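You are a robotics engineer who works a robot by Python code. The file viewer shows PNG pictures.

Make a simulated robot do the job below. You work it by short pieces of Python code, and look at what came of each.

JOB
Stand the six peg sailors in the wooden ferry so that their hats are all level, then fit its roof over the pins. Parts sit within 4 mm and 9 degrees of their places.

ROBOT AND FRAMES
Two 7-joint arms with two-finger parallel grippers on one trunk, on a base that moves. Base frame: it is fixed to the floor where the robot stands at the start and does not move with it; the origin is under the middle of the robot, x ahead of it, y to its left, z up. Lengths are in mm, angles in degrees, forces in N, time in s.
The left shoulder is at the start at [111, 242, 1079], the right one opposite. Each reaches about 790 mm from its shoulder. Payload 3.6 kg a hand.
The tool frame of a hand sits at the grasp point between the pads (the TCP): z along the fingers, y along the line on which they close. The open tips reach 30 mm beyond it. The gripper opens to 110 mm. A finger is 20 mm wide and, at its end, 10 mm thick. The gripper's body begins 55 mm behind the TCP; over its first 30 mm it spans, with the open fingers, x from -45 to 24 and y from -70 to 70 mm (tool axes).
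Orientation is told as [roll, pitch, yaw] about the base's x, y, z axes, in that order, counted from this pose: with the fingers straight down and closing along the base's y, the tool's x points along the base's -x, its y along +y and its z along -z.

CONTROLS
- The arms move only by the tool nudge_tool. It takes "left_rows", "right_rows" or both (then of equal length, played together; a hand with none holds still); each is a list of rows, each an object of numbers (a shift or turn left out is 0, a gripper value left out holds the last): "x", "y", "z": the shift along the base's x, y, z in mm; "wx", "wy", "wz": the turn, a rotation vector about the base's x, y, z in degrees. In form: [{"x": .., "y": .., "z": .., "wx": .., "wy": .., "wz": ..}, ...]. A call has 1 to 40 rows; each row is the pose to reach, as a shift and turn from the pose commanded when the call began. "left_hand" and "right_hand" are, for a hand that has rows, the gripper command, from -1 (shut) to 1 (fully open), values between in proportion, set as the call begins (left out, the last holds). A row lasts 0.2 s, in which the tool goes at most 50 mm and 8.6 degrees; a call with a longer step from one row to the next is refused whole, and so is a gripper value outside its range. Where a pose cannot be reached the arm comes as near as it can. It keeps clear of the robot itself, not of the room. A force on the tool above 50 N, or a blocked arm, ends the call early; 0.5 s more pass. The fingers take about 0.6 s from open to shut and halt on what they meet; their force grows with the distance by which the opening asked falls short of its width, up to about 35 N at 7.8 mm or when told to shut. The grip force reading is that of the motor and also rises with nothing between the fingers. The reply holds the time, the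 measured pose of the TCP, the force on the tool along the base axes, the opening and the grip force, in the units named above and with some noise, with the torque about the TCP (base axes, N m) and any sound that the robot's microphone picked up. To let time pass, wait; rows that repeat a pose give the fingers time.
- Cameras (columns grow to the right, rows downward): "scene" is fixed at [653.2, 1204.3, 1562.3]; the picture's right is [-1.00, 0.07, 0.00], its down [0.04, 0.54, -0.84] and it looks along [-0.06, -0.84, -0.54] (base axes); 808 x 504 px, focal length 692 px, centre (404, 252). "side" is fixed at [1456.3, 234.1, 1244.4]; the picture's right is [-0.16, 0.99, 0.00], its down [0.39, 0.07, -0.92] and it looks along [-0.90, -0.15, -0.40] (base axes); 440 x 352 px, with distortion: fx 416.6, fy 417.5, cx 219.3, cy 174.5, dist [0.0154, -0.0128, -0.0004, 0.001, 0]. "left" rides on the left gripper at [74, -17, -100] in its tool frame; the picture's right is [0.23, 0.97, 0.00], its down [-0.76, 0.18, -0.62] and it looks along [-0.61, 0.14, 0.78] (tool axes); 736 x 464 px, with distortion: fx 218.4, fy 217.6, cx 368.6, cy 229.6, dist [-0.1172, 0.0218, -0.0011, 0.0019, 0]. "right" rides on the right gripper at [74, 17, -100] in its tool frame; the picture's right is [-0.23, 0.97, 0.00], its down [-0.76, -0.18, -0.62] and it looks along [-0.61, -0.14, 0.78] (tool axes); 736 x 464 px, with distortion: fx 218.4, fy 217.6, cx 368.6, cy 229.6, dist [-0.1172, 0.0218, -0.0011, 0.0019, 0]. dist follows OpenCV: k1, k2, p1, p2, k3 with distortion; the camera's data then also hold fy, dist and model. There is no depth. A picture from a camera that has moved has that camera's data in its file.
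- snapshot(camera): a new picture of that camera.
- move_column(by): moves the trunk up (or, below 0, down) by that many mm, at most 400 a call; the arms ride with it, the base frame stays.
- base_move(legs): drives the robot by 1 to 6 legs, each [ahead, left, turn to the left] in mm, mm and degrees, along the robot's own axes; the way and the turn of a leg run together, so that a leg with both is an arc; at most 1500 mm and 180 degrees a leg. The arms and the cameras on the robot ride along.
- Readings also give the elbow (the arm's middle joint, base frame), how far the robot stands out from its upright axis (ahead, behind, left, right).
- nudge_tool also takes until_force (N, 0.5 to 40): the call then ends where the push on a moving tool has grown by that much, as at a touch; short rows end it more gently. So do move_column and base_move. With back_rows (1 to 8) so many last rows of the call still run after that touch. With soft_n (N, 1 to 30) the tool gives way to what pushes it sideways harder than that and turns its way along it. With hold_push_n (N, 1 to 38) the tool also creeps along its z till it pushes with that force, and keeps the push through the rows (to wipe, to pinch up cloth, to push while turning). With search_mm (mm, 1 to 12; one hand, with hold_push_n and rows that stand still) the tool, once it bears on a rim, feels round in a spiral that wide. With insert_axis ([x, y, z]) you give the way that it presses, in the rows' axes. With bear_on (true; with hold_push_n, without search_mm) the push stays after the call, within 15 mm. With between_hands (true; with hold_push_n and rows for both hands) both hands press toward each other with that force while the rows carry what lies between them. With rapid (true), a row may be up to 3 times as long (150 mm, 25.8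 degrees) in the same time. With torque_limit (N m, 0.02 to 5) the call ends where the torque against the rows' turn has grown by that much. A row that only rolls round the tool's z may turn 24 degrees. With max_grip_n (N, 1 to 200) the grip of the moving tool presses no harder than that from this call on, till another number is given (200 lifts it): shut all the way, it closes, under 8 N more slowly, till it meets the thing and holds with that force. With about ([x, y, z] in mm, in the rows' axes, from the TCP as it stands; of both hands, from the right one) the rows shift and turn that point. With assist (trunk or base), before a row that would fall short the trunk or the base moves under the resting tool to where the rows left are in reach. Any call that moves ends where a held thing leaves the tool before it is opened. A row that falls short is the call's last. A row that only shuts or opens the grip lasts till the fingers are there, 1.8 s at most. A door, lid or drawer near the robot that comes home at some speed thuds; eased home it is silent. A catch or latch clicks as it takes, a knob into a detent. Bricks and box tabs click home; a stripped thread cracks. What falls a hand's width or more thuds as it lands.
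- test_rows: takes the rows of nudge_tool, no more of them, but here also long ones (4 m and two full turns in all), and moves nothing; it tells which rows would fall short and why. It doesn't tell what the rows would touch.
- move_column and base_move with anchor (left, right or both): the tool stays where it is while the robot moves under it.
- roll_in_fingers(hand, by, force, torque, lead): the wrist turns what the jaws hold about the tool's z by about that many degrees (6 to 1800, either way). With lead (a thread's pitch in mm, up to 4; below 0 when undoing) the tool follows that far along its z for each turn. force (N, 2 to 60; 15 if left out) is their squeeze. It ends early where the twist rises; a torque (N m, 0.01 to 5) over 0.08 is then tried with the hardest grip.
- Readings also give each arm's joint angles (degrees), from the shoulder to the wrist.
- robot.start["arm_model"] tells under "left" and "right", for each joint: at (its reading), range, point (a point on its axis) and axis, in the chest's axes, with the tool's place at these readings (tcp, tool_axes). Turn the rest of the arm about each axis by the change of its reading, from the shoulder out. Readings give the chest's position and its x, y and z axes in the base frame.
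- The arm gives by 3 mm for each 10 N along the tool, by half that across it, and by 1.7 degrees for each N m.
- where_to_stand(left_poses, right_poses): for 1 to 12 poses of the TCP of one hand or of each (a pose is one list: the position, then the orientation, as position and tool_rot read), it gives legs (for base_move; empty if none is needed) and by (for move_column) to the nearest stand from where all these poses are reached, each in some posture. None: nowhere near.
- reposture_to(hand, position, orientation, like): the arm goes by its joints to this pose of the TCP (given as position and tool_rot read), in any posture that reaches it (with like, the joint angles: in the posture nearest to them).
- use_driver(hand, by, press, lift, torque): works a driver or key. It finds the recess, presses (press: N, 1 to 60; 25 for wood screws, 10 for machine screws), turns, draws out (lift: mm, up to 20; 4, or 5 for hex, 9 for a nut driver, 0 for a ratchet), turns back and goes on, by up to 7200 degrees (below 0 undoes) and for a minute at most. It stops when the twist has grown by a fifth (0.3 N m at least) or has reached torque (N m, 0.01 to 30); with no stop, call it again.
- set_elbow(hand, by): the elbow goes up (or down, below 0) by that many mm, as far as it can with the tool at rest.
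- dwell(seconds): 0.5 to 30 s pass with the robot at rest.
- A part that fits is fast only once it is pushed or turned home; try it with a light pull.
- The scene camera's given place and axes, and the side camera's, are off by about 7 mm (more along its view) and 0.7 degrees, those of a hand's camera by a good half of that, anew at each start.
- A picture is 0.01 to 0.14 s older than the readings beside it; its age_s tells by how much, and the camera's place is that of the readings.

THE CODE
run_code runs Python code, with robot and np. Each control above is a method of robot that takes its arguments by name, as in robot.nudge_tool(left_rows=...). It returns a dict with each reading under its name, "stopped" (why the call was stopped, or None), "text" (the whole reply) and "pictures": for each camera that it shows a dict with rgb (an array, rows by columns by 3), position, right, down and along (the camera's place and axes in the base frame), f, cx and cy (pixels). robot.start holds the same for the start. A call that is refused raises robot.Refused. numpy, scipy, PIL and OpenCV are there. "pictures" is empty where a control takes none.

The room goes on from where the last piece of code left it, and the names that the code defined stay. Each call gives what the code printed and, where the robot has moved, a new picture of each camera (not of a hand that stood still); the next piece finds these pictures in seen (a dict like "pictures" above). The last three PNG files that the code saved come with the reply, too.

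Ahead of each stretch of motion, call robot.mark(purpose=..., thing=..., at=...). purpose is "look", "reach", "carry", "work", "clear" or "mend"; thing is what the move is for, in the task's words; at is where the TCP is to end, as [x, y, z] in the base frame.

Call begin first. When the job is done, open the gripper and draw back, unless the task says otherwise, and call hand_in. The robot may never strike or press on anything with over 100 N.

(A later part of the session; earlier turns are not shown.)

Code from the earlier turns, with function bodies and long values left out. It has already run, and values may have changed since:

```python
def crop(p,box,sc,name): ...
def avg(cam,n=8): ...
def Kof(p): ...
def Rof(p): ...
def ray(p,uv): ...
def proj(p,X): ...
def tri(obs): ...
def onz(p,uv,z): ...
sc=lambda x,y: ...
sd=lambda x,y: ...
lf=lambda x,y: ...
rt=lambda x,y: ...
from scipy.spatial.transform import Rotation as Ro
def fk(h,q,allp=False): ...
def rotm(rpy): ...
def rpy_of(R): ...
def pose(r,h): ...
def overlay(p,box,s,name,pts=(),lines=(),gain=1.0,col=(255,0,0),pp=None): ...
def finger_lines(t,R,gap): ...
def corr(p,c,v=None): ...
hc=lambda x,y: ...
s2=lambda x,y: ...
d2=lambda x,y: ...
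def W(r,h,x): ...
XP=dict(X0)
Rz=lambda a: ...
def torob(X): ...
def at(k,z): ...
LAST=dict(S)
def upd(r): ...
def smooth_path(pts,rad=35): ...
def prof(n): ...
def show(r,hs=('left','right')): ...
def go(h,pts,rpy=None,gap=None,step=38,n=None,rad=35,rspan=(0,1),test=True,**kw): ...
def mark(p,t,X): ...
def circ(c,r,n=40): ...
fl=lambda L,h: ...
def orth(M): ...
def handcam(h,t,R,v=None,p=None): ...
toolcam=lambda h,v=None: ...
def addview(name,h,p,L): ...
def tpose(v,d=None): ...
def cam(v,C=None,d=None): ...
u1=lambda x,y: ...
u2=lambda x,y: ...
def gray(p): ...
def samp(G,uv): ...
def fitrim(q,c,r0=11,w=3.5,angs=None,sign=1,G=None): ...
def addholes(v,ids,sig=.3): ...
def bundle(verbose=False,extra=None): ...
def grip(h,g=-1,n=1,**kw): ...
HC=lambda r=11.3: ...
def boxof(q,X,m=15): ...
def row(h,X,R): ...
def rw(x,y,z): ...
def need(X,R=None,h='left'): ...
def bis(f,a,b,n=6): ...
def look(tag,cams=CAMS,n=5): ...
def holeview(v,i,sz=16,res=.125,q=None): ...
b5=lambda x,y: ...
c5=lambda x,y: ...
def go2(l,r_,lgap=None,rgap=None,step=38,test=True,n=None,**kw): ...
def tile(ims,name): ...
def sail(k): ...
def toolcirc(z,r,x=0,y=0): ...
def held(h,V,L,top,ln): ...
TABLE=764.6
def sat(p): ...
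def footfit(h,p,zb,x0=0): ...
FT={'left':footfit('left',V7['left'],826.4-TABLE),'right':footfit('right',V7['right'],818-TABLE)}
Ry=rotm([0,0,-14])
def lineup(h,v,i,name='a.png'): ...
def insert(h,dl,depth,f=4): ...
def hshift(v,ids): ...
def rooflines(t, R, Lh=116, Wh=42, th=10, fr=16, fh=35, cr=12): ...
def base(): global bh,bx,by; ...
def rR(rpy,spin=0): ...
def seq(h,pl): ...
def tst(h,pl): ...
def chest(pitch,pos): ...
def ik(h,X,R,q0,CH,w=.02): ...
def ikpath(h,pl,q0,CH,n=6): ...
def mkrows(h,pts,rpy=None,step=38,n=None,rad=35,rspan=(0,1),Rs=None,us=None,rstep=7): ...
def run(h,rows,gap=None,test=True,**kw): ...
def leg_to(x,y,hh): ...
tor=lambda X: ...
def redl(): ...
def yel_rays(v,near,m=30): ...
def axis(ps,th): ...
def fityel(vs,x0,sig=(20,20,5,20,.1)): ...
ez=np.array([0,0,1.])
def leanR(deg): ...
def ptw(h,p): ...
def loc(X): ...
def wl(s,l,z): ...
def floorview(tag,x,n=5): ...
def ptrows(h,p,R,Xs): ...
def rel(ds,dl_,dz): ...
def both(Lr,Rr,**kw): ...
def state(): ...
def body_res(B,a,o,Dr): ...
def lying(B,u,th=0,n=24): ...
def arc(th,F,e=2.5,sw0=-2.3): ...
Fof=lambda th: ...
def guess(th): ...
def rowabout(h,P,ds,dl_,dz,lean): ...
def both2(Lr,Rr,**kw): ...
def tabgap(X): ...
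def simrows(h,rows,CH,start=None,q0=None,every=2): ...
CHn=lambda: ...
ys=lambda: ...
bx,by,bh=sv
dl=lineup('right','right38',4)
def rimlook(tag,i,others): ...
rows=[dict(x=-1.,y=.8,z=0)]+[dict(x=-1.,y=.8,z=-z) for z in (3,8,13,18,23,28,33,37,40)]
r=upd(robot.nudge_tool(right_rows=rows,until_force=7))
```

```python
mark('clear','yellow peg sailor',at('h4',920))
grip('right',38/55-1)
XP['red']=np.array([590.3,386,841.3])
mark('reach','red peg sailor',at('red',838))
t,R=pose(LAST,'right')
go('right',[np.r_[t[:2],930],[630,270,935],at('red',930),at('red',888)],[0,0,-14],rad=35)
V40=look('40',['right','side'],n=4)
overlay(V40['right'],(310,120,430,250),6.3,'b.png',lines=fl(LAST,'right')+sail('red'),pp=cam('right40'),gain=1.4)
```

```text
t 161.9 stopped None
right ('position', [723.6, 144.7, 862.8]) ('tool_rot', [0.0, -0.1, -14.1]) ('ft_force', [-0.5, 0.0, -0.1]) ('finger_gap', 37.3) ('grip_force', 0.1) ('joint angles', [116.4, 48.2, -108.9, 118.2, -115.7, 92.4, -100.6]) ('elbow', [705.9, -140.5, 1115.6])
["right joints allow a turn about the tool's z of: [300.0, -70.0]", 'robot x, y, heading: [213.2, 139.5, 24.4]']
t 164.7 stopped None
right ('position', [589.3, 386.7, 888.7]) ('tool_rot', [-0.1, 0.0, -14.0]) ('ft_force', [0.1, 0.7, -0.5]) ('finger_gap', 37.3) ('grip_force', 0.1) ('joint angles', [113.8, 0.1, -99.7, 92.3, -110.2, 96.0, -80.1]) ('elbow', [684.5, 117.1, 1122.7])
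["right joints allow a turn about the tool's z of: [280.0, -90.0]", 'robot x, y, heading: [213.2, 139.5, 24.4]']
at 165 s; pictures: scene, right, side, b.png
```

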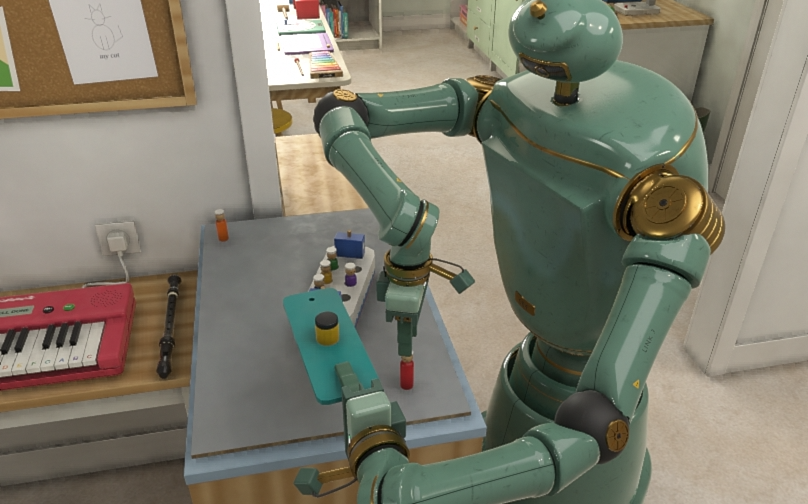

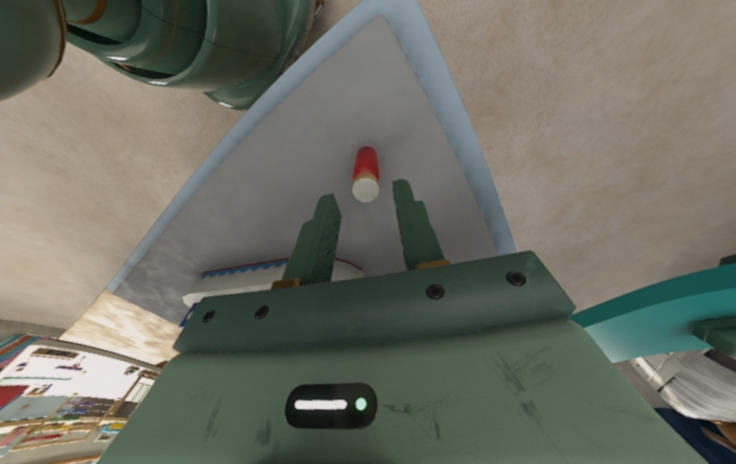

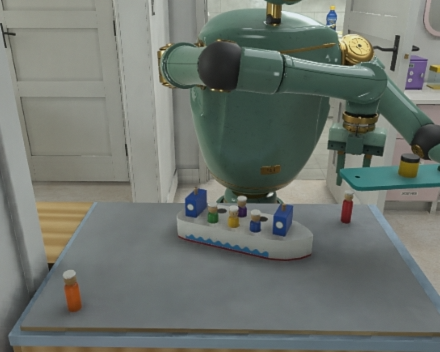

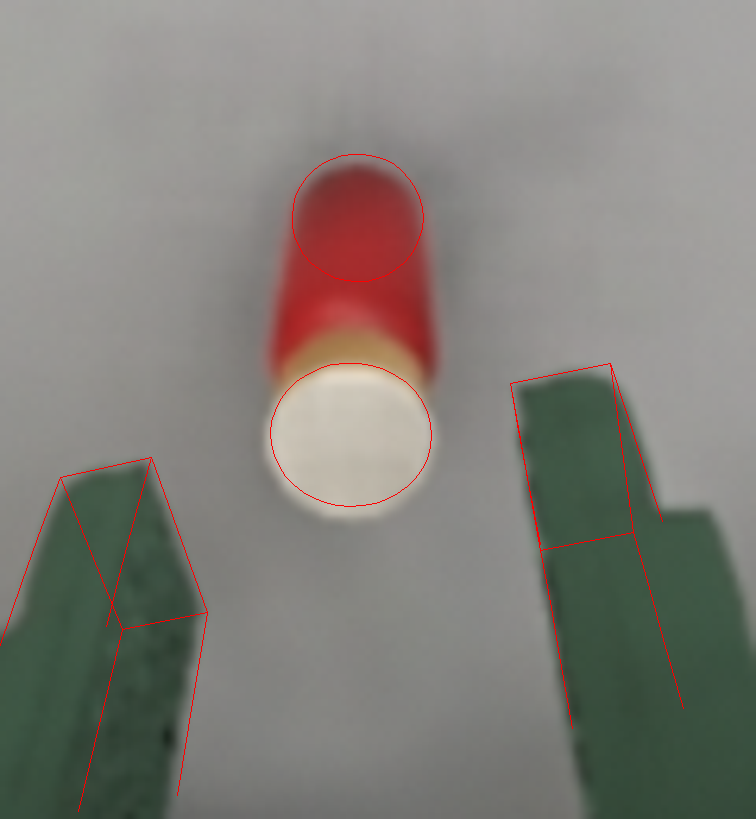

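```python
go('right',[[591.6,385.7,839]],[0,0,-14],step=22)
grip('right')
V41=look('41',['right'],n=5); FT['right']=footfit('right',V41['right'],LAST['right_position'][2]-TABLE)
if LAST['right_finger_gap']>18:
    mark('carry','red peg sailor',at('h0',850))
    tgt=XP['h0']+[0.3,0.4,20]-Ry@FT['right']; t,R=pose(LAST,'right')
    go('right',[np.r_[t[:2],895],[605,250,950],np.r_[tgt[:2],965],tgt],[0,0,-14],rad=35)
    V42=look('42',['right'],n=8); f2=footfit('right',V42['right'],FT['right'][2])
    dl=lineup('right','right42',0)
    if np.linalg.norm(f2-FT['right'])<1.2 and np.linalg.norm(dl[:2])<4.5 and LAST['right_finger_gap']>18:
        insert('right',dl+[-.8,0.35,0],35,f=9)
```

```text
t 165.9 stopped None
right ('position', [591.7, 384.8, 838.4]) ('tool_rot', [0.0, 0.0, -14.0]) ('ft_force', [-0.6, -0.3, -0.8]) ('finger_gap', 37.3) ('grip_force', 0.1) ('joint angles', [108.7, -0.1, -103.3, 91.9, -113.5, 91.3, -77.7]) ('elbow', [683.8, 117.1, 1091.6])
["right joints allow a turn about the tool's z of: [270.0, -90.0]", 'robot x, y, heading: [213.2, 139.5, 24.4]']
t 166.5 stopped None
right ('position', [591.2, 385.3, 838.7]) ('tool_rot', [0.0, 0.0, -14.0]) ('ft_force', [-0.6, 0.5, 0.7]) ('finger_gap', 20.4) ('grip_force', 35.0) ('joint angles', [108.7, -0.2, -103.3, 91.8, -113.4, 91.3, -77.8]) ('elbow', [682.2, 119.8, 1093.0])
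["right joints allow a turn about the tool's z of: [270.0, -90.0]", 'robot x, y, heading: [213.2, 139.5, 24.4]']
right foot [-0.21  0.3 ] 0.17 free r [-1.06  0.15 10.91]
t 169.5 stopped None
right ('position', [671.0, 111.3, 908.6]) ('tool_rot', [0.0, 0.0, -14.0]) ('ft_force', [0.4, 0.1, -0.5]) ('finger_gap', 20.4) ('grip_force', 34.9) ('joint angles', [122.5, 55.5, -105.6, 132.2, -113.7, 99.5, -97.4]) ('elbow', [688.6, -176.7, 1134.1])
["right joints allow a turn about the tool's z of: [300.0, -80.0]", 'robot x, y, heading: [213.2, 139.5, 24.4]']
right foot [0.32 0.47] 0.36 free r [ 0.04  0.41 10.42]
hole [669.99 112.32 812.82] 11.39 0.09 vs model [1.24 0.07 0.  ] foot [671.28 111.54 834.5 ] delta [ -1.29   0.78 -21.68]
t 171.5 stopped stopped in row 7 (right hand): the force on the tool changed by as much as was asked; the commanded pose now lies on the row's line, as far along as the tool got
right ('position', [669.5, 114.9, 883.1]) ('tool_rot', [0.0, 0.0, -14.0]) ('ft_force', [-0.6, -0.3, 0.1]) ('finger_gap', 20.4) ('grip_force', 35.0) ('joint angles', [118.8, 54.7, -106.9, 132.5, -117.0, 96.6, -94.6]) ('elbow', [692.3, -169.8, 1118.7])
["right joints allow a turn about the tool's z of: [300.0, -80.0]", 'robot x, y, heading: [213.2, 139.5, 24.4]', "stopped in row 7 (right hand): the force on the tool changed by as much as was asked; the commanded pose now lies on the row's line, as far along as the tool got"]
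went in 3.8180745883736336 of 35 [0.01, -0.01, 0.04]
at 171 s; pictures: scene, right, side, a.png
```

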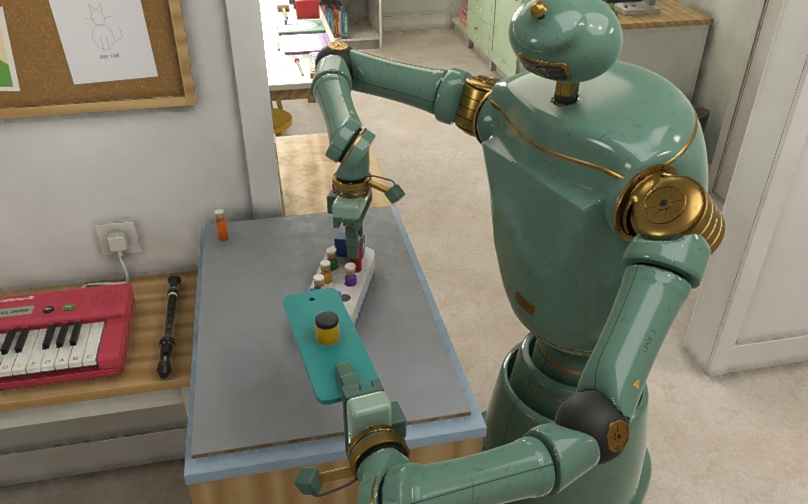

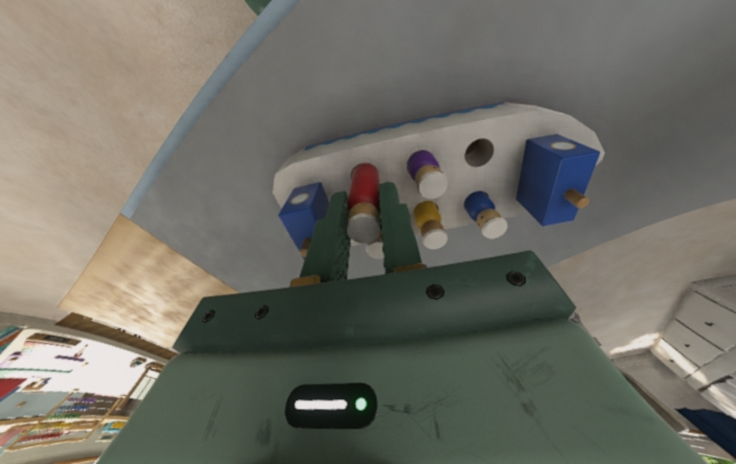

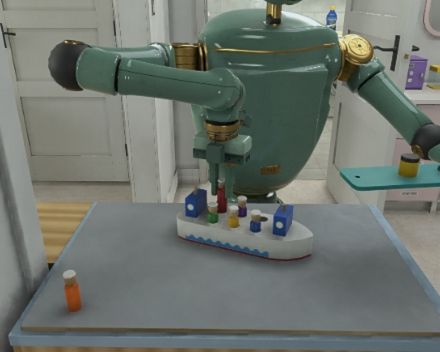

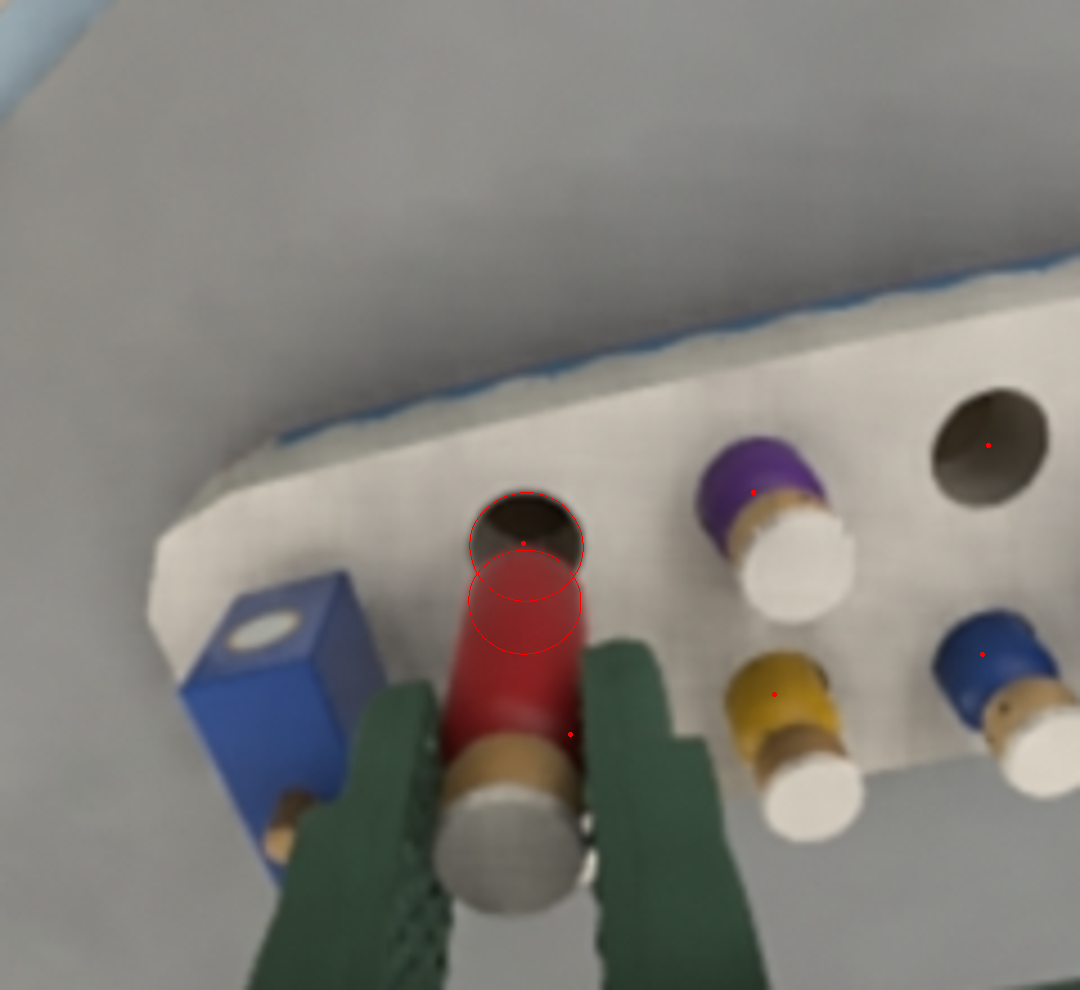

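```python
rimlook('43',0,(2,))
Vs=look('43s',['scene','side'],n=5)
for k in ('scene','side'): print(k,fitrim(corr(Vs[k],k),XP['h2'])[0]-XP['h2'])
```

```text
[[1.69, 0.85]]
[670.44 113.11 812.82] [669.78 115.14 809.  ] [ 0.66 -2.03  3.82]
scene [-0.46  0.14  0.  ]
side [-0.68  3.02  0.  ]
at 171 s; pictures: a.png
```

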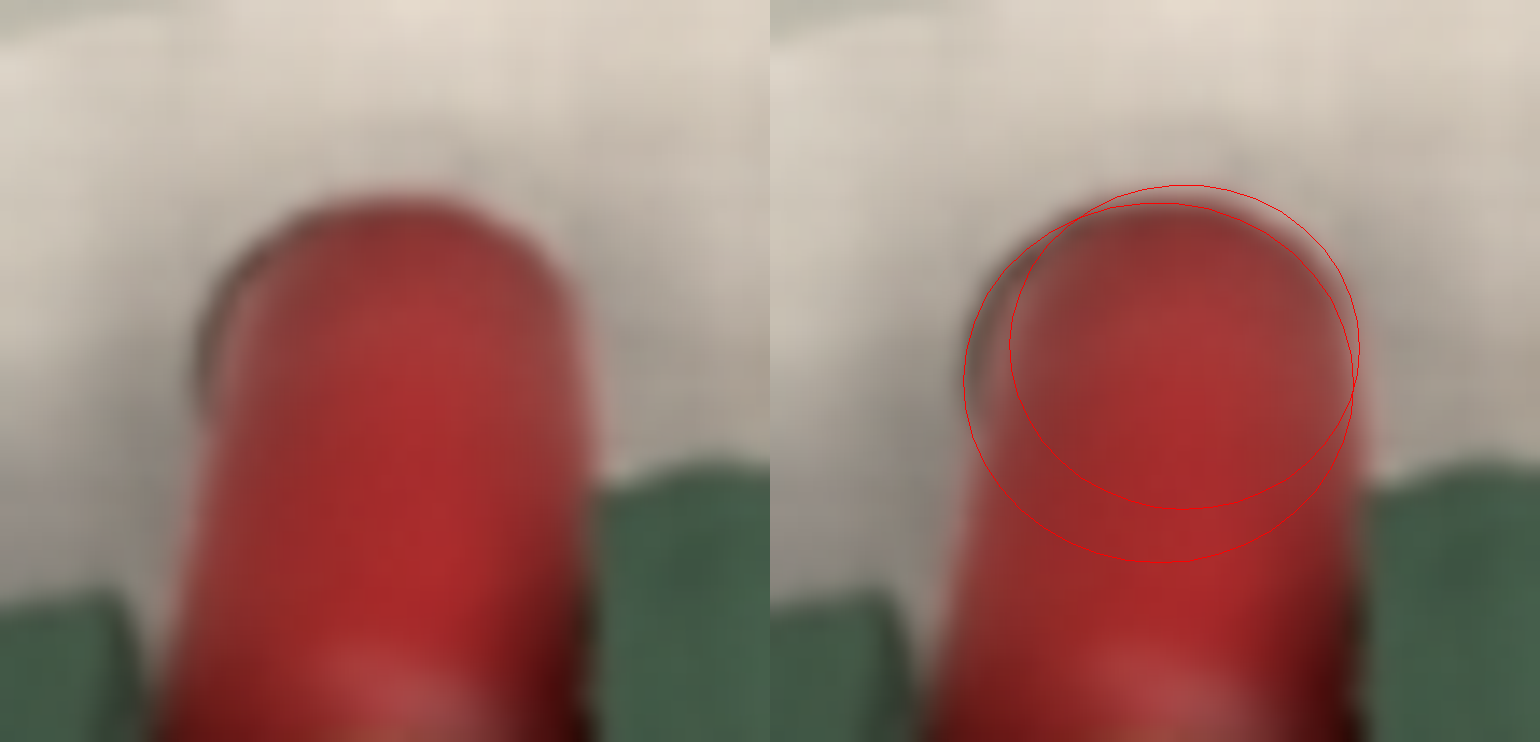

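```python
rows=[dict(x=.2,y=-1.7,z=0.3)]+[dict(x=.2,y=-1.7,z=-z) for z in (2,6,11,16,21,26,30,33)]
r=upd(robot.nudge_tool(right_rows=rows,until_force=9)); show(r,['right']); print(886.9-LAST['right_position'][2])
```

```text
t 173.6 stopped None
right ('position', [667.8, 112.3, 849.5]) ('tool_rot', [0.0, -0.1, -14.0]) ('ft_force', [1.1, -1.2, 0.3]) ('finger_gap', 20.4) ('grip_force', 35.2) ('joint angles', [114.2, 54.5, -109.2, 132.2, -121.5, 93.0, -92.3]) ('elbow', [695.9, -168.4, 1100.1])
["right joints allow a turn about the tool's z of: [300.0, -90.0]", 'robot x, y, heading: [213.2, 139.5, 24.4]']
37.39999999999998
at 174 s; pictures: scene, right, side
```

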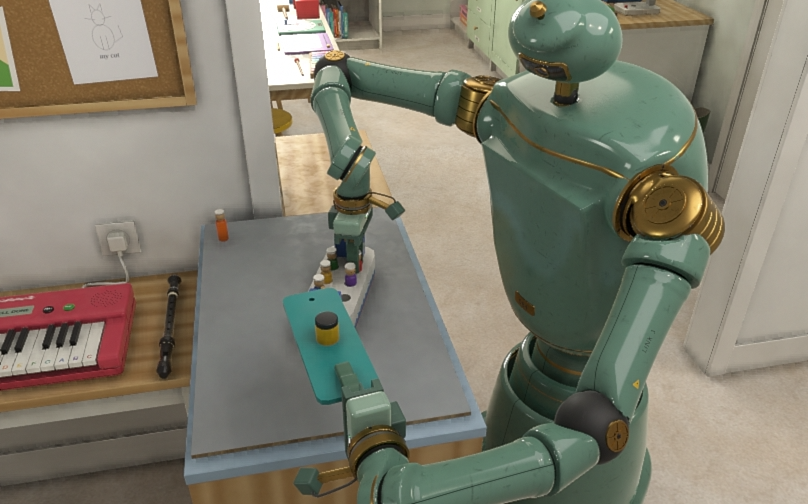

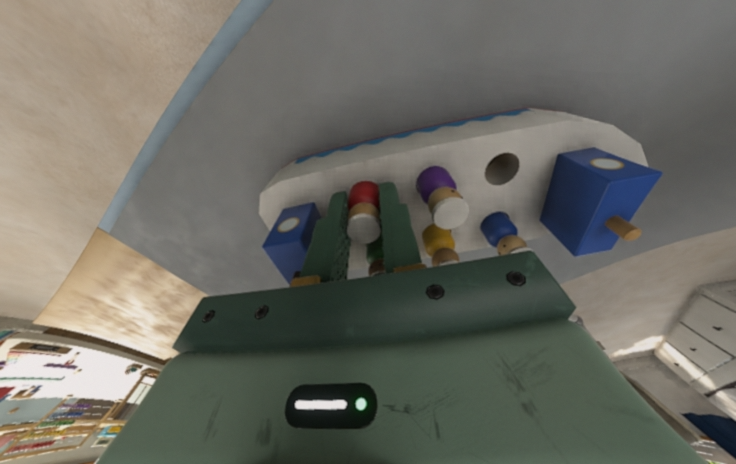

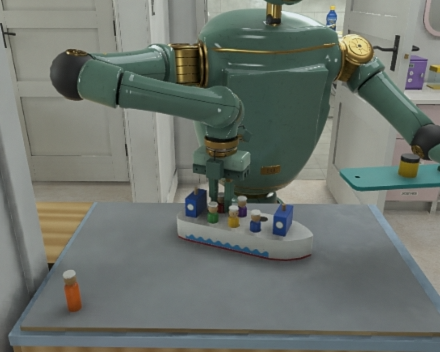

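```python
def doorsim(rows):
    t0,Ra=pose(LAST,'right'); q=np.array(LAST['right_joint angles'],float); CH=CHn()
    for i,rr in enumerate(rows):
        X=t0+[rr['x'],rr['y'],rr['z']]; R=Ro.from_rotvec(np.radians([rr['wx'],rr['wy'],rr['wz']])).as_matrix()@Ra
        q,e,el=ik('right',tor(X),Rz(-bh)@R,q,CH); pts=[rw(*(CH[0]+CH[1]@p)) for p in fk('right',q,True)[2]]
        def dw(P): n_=P[0]*.9907+P[1]*.1358; t_=-P[0]*.1358+P[1]*.9907; return np.hypot(max(804-n_,0),max(t_+320,0))
        print(i,X.round(),q.round(),round(e,1),'elbow',round(dw(pts[3])),'fore',round(min(dw(pts[4]+(pts[5]-pts[4])*f) for f in np.linspace(-.4,1,21))))
t,R=pose(LAST,'right')
oP=[np.r_[t[:2],928],[880,105,925],[950,-20,905],at('orange',900),at('orange',882)]
rows=mkrows('right',oP,[0,0,-22],rad=40,rspan=(.2,.9)); doorsim(rows); print(robot.test_rows(right_rows=rows)['text'])
```

```text
0 [668. 112. 857.] [ 115.   54. -109.  132. -121.   94.  -93.] 0.0 elbow 151 fore 133
1 [668. 112. 878.] [ 118.   55. -107.  133. -118.   96.  -94.] 0.0 elbow 153 fore 134
2 [674. 112. 913.] [ 123.   55. -105.  131. -114.  100.  -99.] 0.0 elbow 156 fore 136
3 [706. 111. 927.] [ 125.   55. -105.  125. -112.  102. -106.] 0.0 elbow 158 fore 135
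4 [742. 110. 927.] [ 124.   55. -107.  117. -112.  102. -112.] 0.0 elbow 157 fore 132
5 [778. 109. 926.] [ 124.   53. -108.  109. -112.  102. -118.] 0.0 elbow 155 fore 129
6 [814. 107. 926.] [ 123.   51. -108.  101. -111.  102. -124.] 0.0 elbow 154 fore 127
7 [850. 105. 925.] [ 122.   48. -109.   91. -110.  101. -129.] 0.0 elbow 154 fore 127
8 [883.  91. 923.] [ 122.   47. -110.   83. -109.  101. -136.] 0.0 elbow 155 fore 126
9 [904.  62. 918.] [ 121.   49. -111.   78. -109.  101. -141.] 0.0 elbow 153 fore 120
10 [921.  31. 913.] [ 121.   51. -112.   74. -109.  101. -146.] 0.0 elbow 152 fore 111
11 [938.  -1. 908.] [ 120.   52. -113.   69. -108.  101. -151.] 0.0 elbow 152 fore 100
12 [950. -35. 904.] [ 120.   54. -114.   65. -108.  100. -156.] 0.0 elbow 152 fore 86
13 [954. -70. 900.] [ 120.   56. -114.   63. -108.  100. -161.] 0.0 elbow 155 fore 68
14 [955. -88. 889.] [ 118.   58. -115.   62. -108.   99. -163.] 0.0 elbow 157 fore 59
15 [955. -89. 882.] [ 117.   58. -114.   61. -107.   98. -162.] 0.0 elbow 157 fore 58
every row is in reach
at 174 s; pictures: scene, side
```

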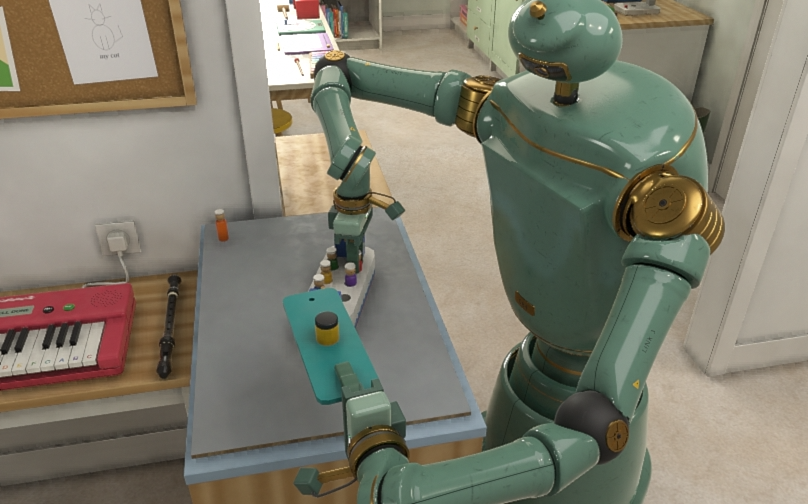

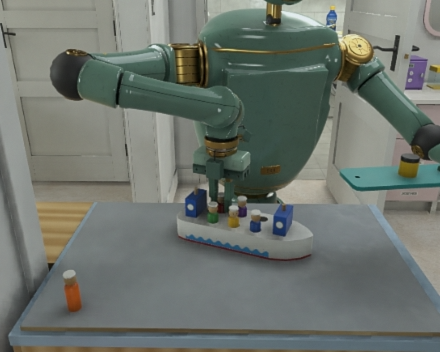

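```python
nt=lambda n_,t_,z:np.array([n_*.9907-t_*.1358,n_*.1358+t_*.9907,z])
ls=[[nt(n_,-320,z) for z in range(766,1000,10)] for n_ in (804,874)]
tile([overlay(cam('right16'),(0,150,300,464),2.5,None,lines=[l[:17] for l in ls],gain=1.3),overlay(cam('right12'),(60,120,360,434),2.5,None,lines=[l[:19] for l in ls],gain=1.3)],'a.png')
t,R=pose(LAST,'right'); pts=[rw(*(CHn()[0]+CHn()[1]@p)) for p in fk('right',LAST['right_joint angles'],True)[2]]
d=(pts[5]-pts[4])/np.linalg.norm(pts[5]-pts[4]); e1=np.cross(d,ez);e1/=np.linalg.norm(e1);e2=np.cross(d,e1); ph=np.linspace(0,6.3,30)
ring=[pts[4]+(pts[5]-pts[4])*f+35*(np.outer(np.cos(ph),e1)+np.outer(np.sin(ph),e2)) for f in (0,.4,.7)]
overlay(seen['scene'],(280,30,420,220),5,'b.png',lines=ring,pp=cam('scene0'))
```

```text
at 174 s; pictures: a.png, b.png
```

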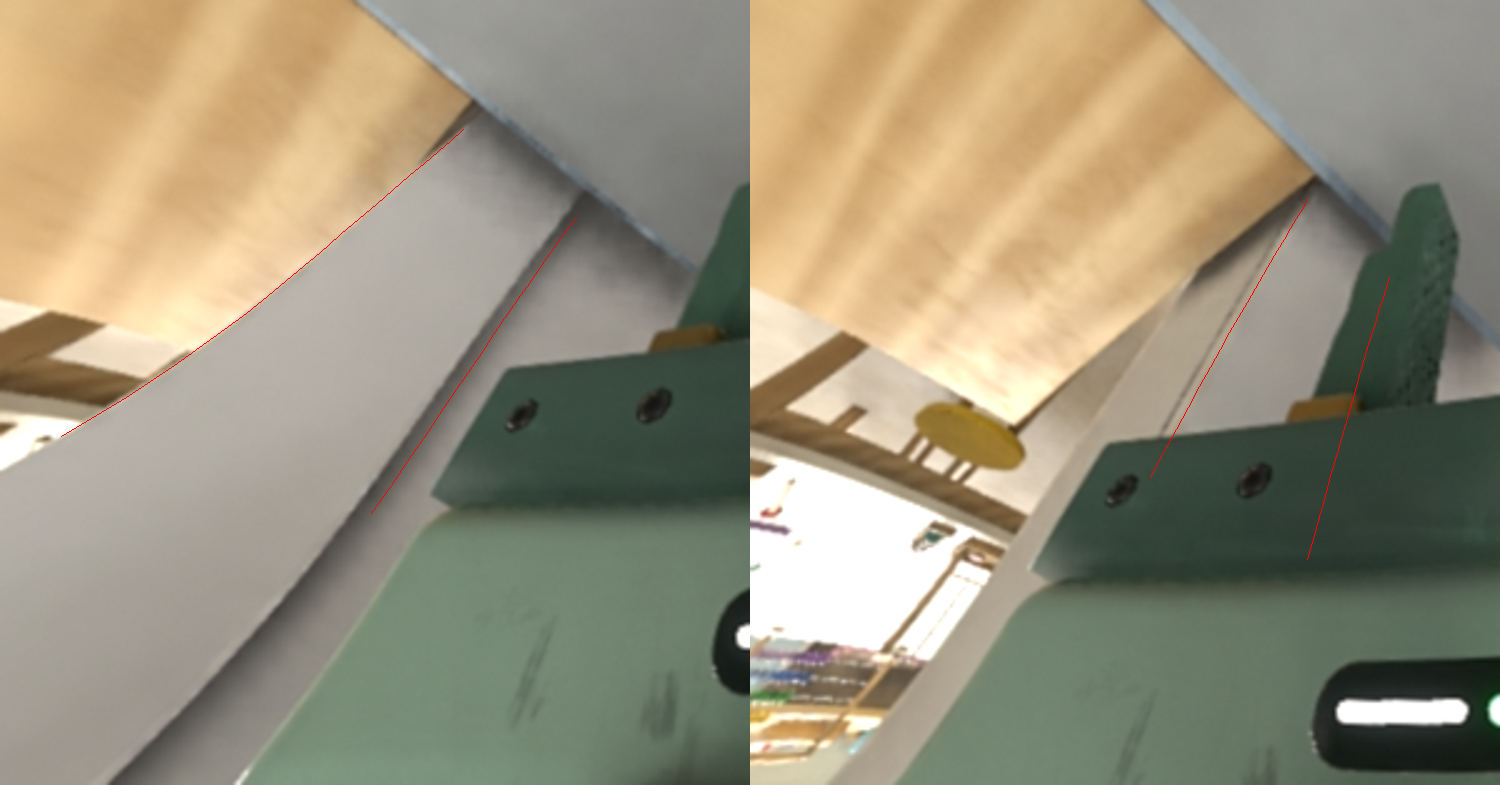

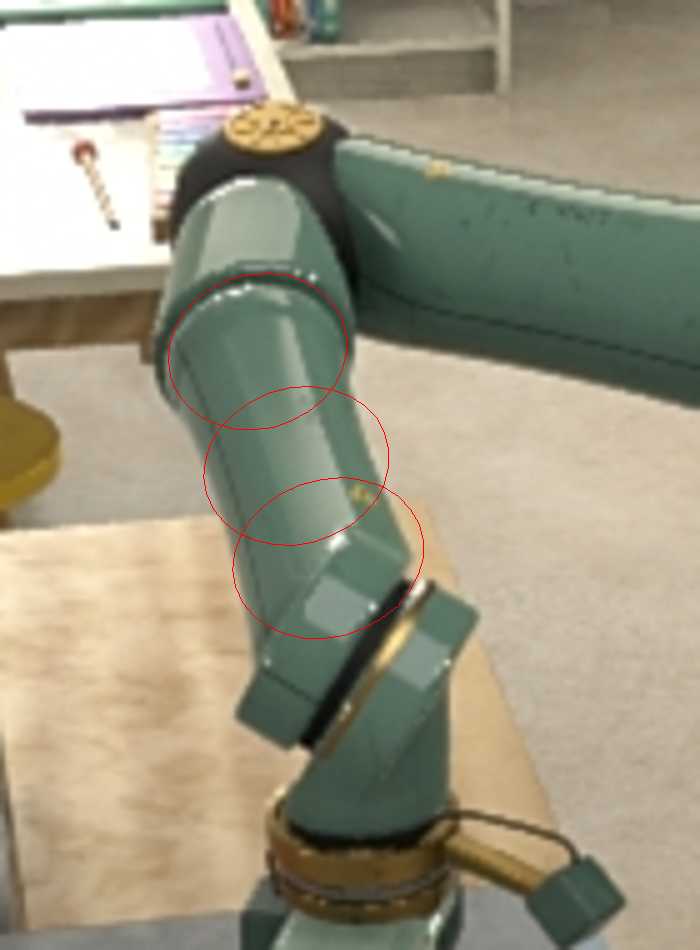

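```python
mark('clear','red peg sailor',at('h0',925))
grip('right',35/55-1)
mark('reach','orange peg sailor',at('orange',834))
go('right',oP,[0,0,-22],rad=40,rspan=(.2,.9),step=34)
V44=look('44',['right'],n=4)
overlay(V44['right'],(310,120,430,250),6.3,'b.png',lines=fl(LAST,'right')+sail('orange'),pp=cam('right44'),gain=1.4)
```

```text
t 174.2 stopped None
right ('position', [667.9, 112.9, 848.9]) ('tool_rot', [0.0, 0.0, -14.0]) ('ft_force', [-1.4, 0.0, 0.0]) ('finger_gap', 35.6) ('grip_force', 0.1) ('joint angles', [114.1, 54.4, -109.2, 132.2, -121.5, 92.9, -92.2]) ('elbow', [695.9, -168.4, 1100.1])
["right joints allow a turn about the tool's z of: [300.0, -90.0]", 'robot x, y, heading: [213.2, 139.5, 24.4]']
t 178.1 stopped None
right ('position', [957.0, -88.4, 882.8]) ('tool_rot', [0.2, 0.0, -21.7]) ('ft_force', [-0.5, -1.0, 1.0]) ('finger_gap', 35.6) ('grip_force', 0.1) ('joint angles', [117.0, 58.0, -113.0, 61.3, -108.0, 98.3, -163.1]) ('elbow', [684.6, -186.7, 1106.9])
["right joints allow a turn about the tool's z of: [340.0, -10.0]", 'robot x, y, heading: [213.2, 139.5, 24.4]']
at 178 s; pictures: scene, right, side, b.png
```

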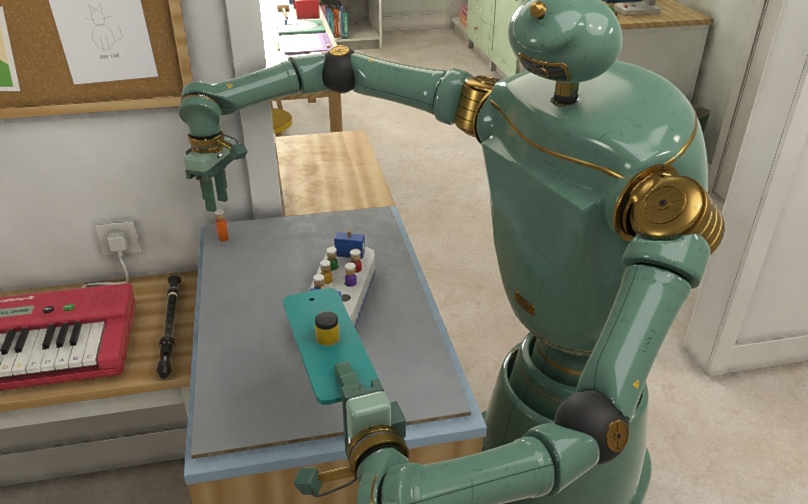

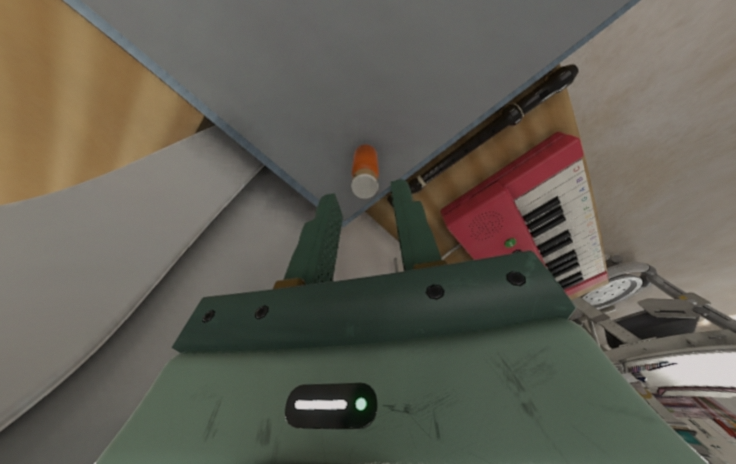

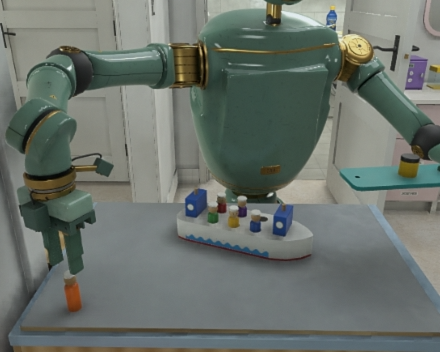

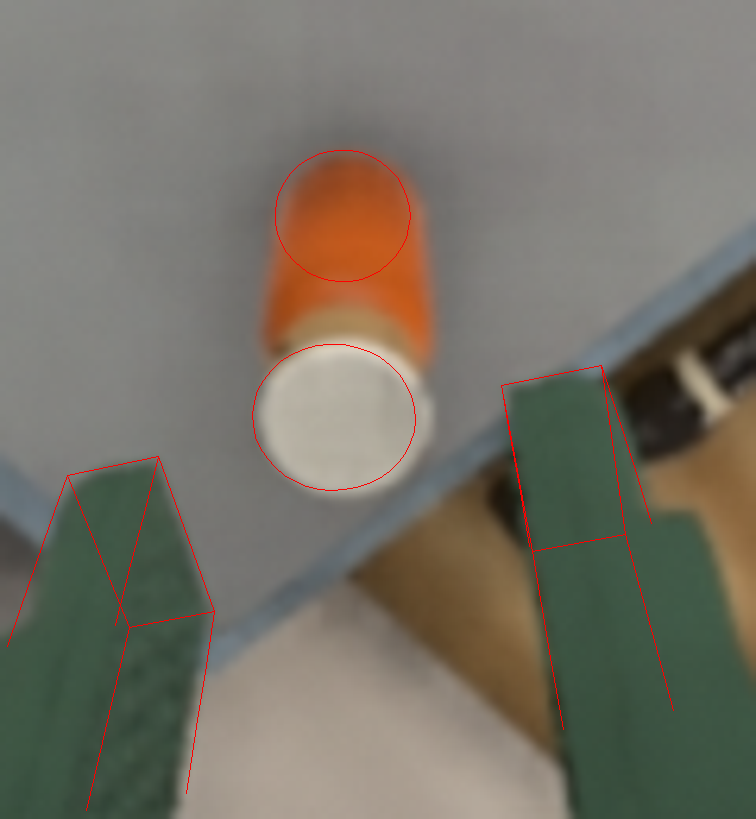

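```python
import inspect
show(LAST)
print(XP)
print(FT)
```

```text
t 178.1 stopped None
left ('position', [677.9, 554.4, 937.8]) ('tool_rot', [90.1, 0.3, -163.8]) ('ft_force', [-0.8, -0.7, -1.4]) ('finger_gap', 7.9) ('grip_force', 35.1) ('joint angles', [60.0, 24.0, -14.3, 61.3, 161.0, -120.7, -125.4]) ('elbow', [371.6, 607.7, 899.7])
right ('position', [957.0, -88.4, 882.8]) ('tool_rot', [0.2, 0.0, -21.7]) ('ft_force', [-0.5, -1.0, 1.0]) ('finger_gap', 35.6) ('grip_force', 0.1) ('joint angles', [117.0, 58.0, -113.0, 61.3, -108.0, 98.3, -163.1]) ('elbow', [684.6, -186.7, 1106.9])
["right joints allow a turn about the tool's z of: [340.0, -10.0]", 'robot x, y, heading: [213.2, 139.5, 24.4]']
{'orange': array([954.89, -89.22, 835.76]), 'blue': array([840.56, -64.53, 820.82]), 'red': array([590.3, 386. , 841.3]), 'green': array([825.56, 383.54, 831.26]), 'purple': array([894.92, 404.87, 825.97]), 'yellow': array([533.37, 386.37, 846.61]), 'pinS': array([679.14,  58.21, 867.93]), 'pinB': array([723.79, 243.93, 867.91]), 'h0': array([668.75, 112.26, 812.82]), 'h1': array([679.46, 157.11, 812.8 ]), 'h2': array([690.32, 201.73, 812.8 ]), 'h3': array([713.34, 101.43, 812.82]), 'h4': array([724.21, 146.18, 812.79]), 'h5': array([735.01, 190.9 , 812.8 ]), 'rS': array([907.71, 101.8 , 774.58]), 'rB': array([867.89, 287.91, 774.59]), 'fun': array([886.73, 195.21, 809.42]), 'matNL': array([494.11, 448.35, 764.61]), 'matNR': array([ 585.45, -217.22,  764.62])}
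{'left': array([ 0.41, -0.04, 57.8 ]), 'right': array([-0.21,  0.3 , 74.1 ])}
at 178 s; pictures: none, as the robot has not moved
```

```python
X=[955.9,-88.2,833.5]
mark('reach','orange peg sailor',X)
go('right',[X],[0,0,-22],step=22)
grip('right')
V=look('45',['right'],n=6)
zt=LAST['right_position'][2]
FT['right']=footfit('right',V['right'],zt-TABLE)
q=cam('right45'); t,R=tpose('right45')
overlay(q,(200,40,540,340),3,'a.png',lines=[circ(t+R@FT['right']+[0,0,2],10.2)],gain=1.3)
print(FT)
```

```text
t 179.4 stopped None
right ('position', [955.0, -91.0, 832.4]) ('tool_rot', [0.2, 0.1, -22.1]) ('ft_force', [-0.4, 0.3, 0.1]) ('finger_gap', 35.6) ('grip_force', 0.0) ('joint angles', [110.0, 58.1, -111.4, 61.0, -106.0, 91.2, -159.6]) ('elbow', [690.3, -187.6, 1085.6])
["right joints allow a turn about the tool's z of: [330.0, -10.0]", 'robot x, y, heading: [213.2, 139.5, 24.4]']
t 179.9 stopped None
right ('position', [952.5, -89.9, 833.3]) ('tool_rot', [-0.1, 0.0, -22.2]) ('ft_force', [0.0, -0.5, -1.4]) ('finger_gap', 20.6) ('grip_force', 34.8) ('joint angles', [110.2, 58.1, -111.5, 61.3, -106.3, 91.4, -159.3]) ('elbow', [687.6, -188.4, 1084.8])
["right joints allow a turn about the tool's z of: [330.0, -10.0]", 'robot x, y, heading: [213.2, 139.5, 24.4]']
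right foot [-0.92  0.54] 0.1 free r [-1.04  0.52 10.31]
{'left': array([ 0.41, -0.04, 57.8 ]), 'right': array([-0.92,  0.54, 68.7 ])}
at 180 s; pictures: scene, right, side, a.png
```

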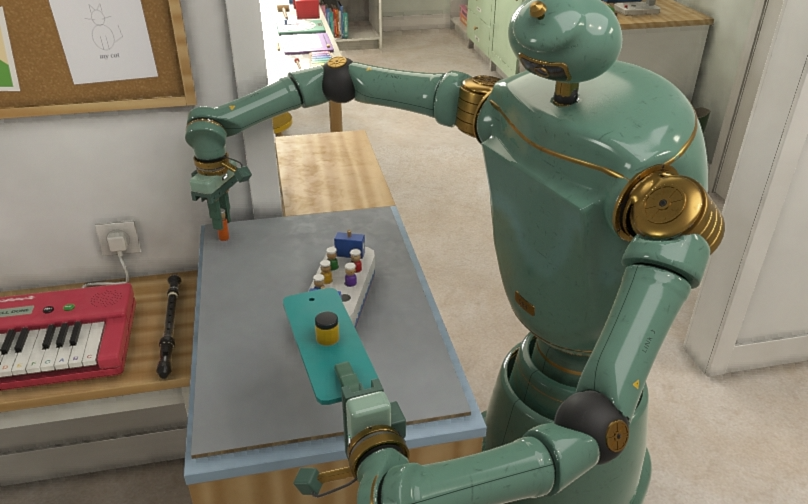

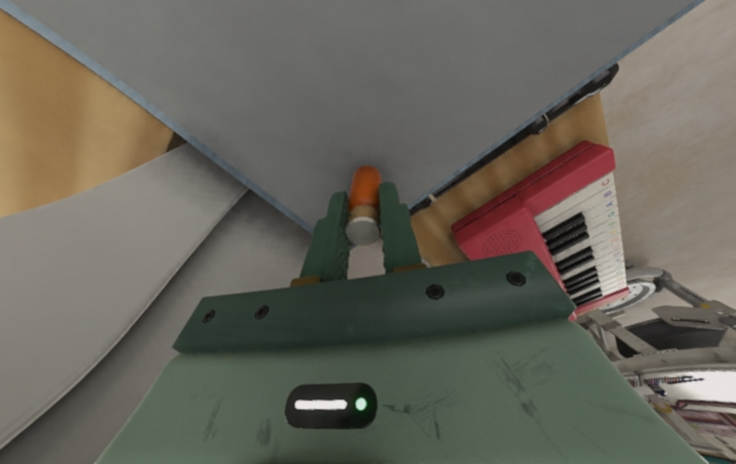

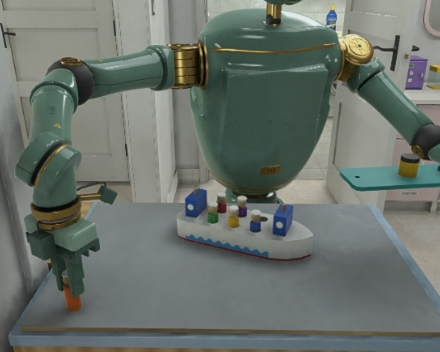

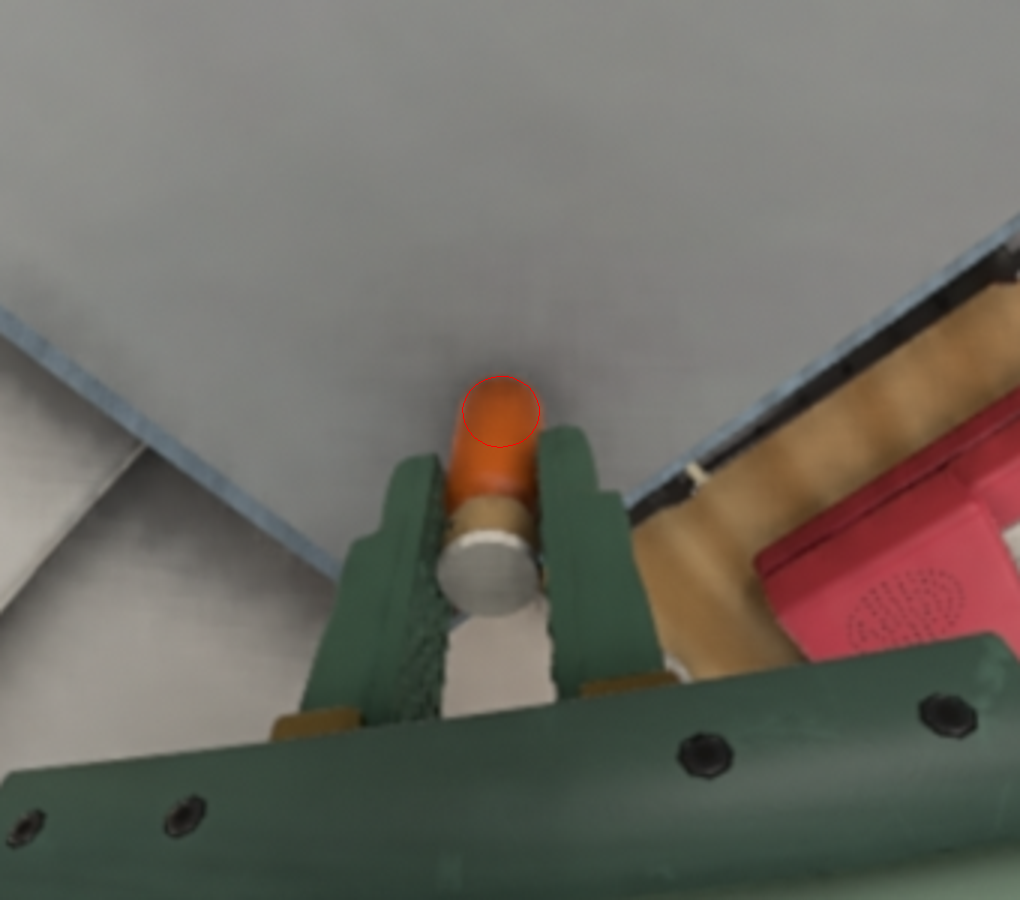

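```python
H=XP['h2']+[.3,.4,20]-Ry@FT['right']
print(H)
pts=[[953,-88,870],[945,-20,915],[870,105,955],[H[0],H[1],955],H]
rows=mkrows('right',pts,[0,0,-14],step=42,rad=30,rspan=(.25,.8))
doorsim(rows)
print(robot.test_rows(right_rows=rows)['text'])
```

```text
[689.6  201.83 901.5 ]
0 [953. -89. 841.] [ 111.   58. -112.   62. -107.   93. -159.] 0.0 elbow 155 fore 58
1 [952. -83. 865.] [ 114.   58. -112.   63. -108.   96. -160.] 0.0 elbow 156 fore 61
2 [949. -55. 892.] [ 118.   56. -112.   65. -109.  100. -157.] 0.0 elbow 154 fore 75
3 [942. -21. 913.] [ 120.   53. -112.   68. -110.  102. -154.] 0.0 elbow 153 fore 91
4 [925.  13. 926.] [ 122.   52. -111.   73. -110.  104. -148.] 0.0 elbow 153 fore 105
5 [905.  47. 936.] [ 123.   51. -110.   78. -111.  105. -143.] 0.0 elbow 154 fore 116
6 [885.  80. 947.] [ 124.   48. -109.   82. -110.  106. -139.] 0.0 elbow 155 fore 125
7 [858. 110. 954.] [ 124.   47. -108.   87. -110.  106. -133.] 0.0 elbow 158 fore 130
8 [823. 130. 955.] [ 125.   46. -106.   95. -110.  106. -126.] 0.0 elbow 158 fore 134
9 [788. 149. 955.] [ 124.   45. -104.  102. -110.  106. -119.] 0.0 elbow 159 fore 139
10 [752. 168. 955.] [ 124.   44. -102.  107. -110.  105. -113.] 0.0 elbow 162 fore 147
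11 [717. 187. 955.] [ 123.   41. -100.  112. -110.  105. -105.] 0.0 elbow 169 fore 160
12 [690. 201. 934.] [ 120.   38.  -99.  116. -111.  103.  -98.] 0.0 elbow 175 fore 173
13 [690. 202. 910.] [ 117.   38. -100.  116. -114.  100.  -96.] 0.0 elbow 174 fore 173
14 [690. 202. 902.] [ 116.   38. -101.  117. -114.  100.  -95.] 0.0 elbow 174 fore 173
every row is in reach
at 180 s; pictures: scene, side
```

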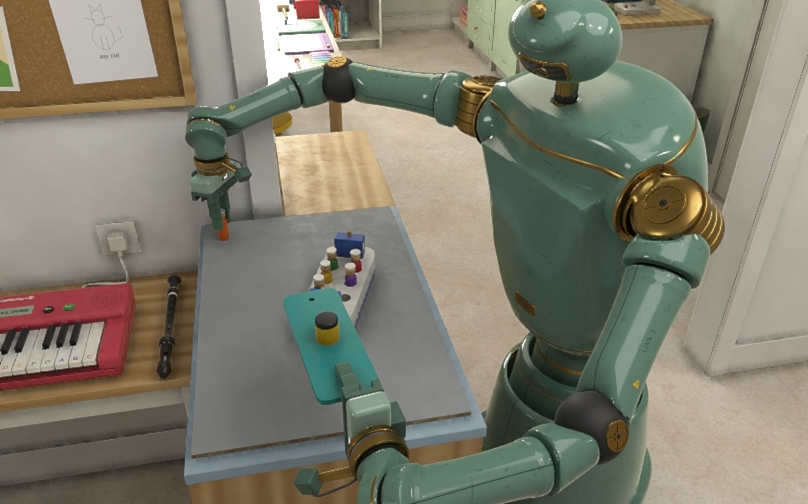

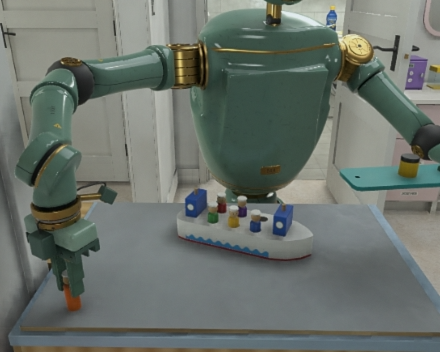

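```python
mark('carry','orange peg sailor',[H[0],H[1],851])
run('right',rows)
V=look('46',['right'],n=8)
dl=lineup('right','right46',2)
```

```text
t 183.3 stopped None
right ('position', [690.1, 201.9, 900.6]) ('tool_rot', [-0.3, 0.3, -14.1]) ('ft_force', [0.1, 0.2, 0.9]) ('finger_gap', 20.6) ('grip_force', 35.1) ('joint angles', [117.4, 37.9, -102.4, 116.4, -112.8, 98.0, -94.6]) ('elbow', [718.5, -84.2, 1132.5])
["right joints allow a turn about the tool's z of: [300.0, -80.0]", 'robot x, y, heading: [213.2, 139.5, 24.4]']
hole [690.   201.62 812.8 ] 11.29 0.06 vs model [-0.32 -0.11  0.  ] foot [690.68 201.94 831.89] delta [ -0.68  -0.31 -19.09]
at 183 s; pictures: scene, right, side, a.png
```

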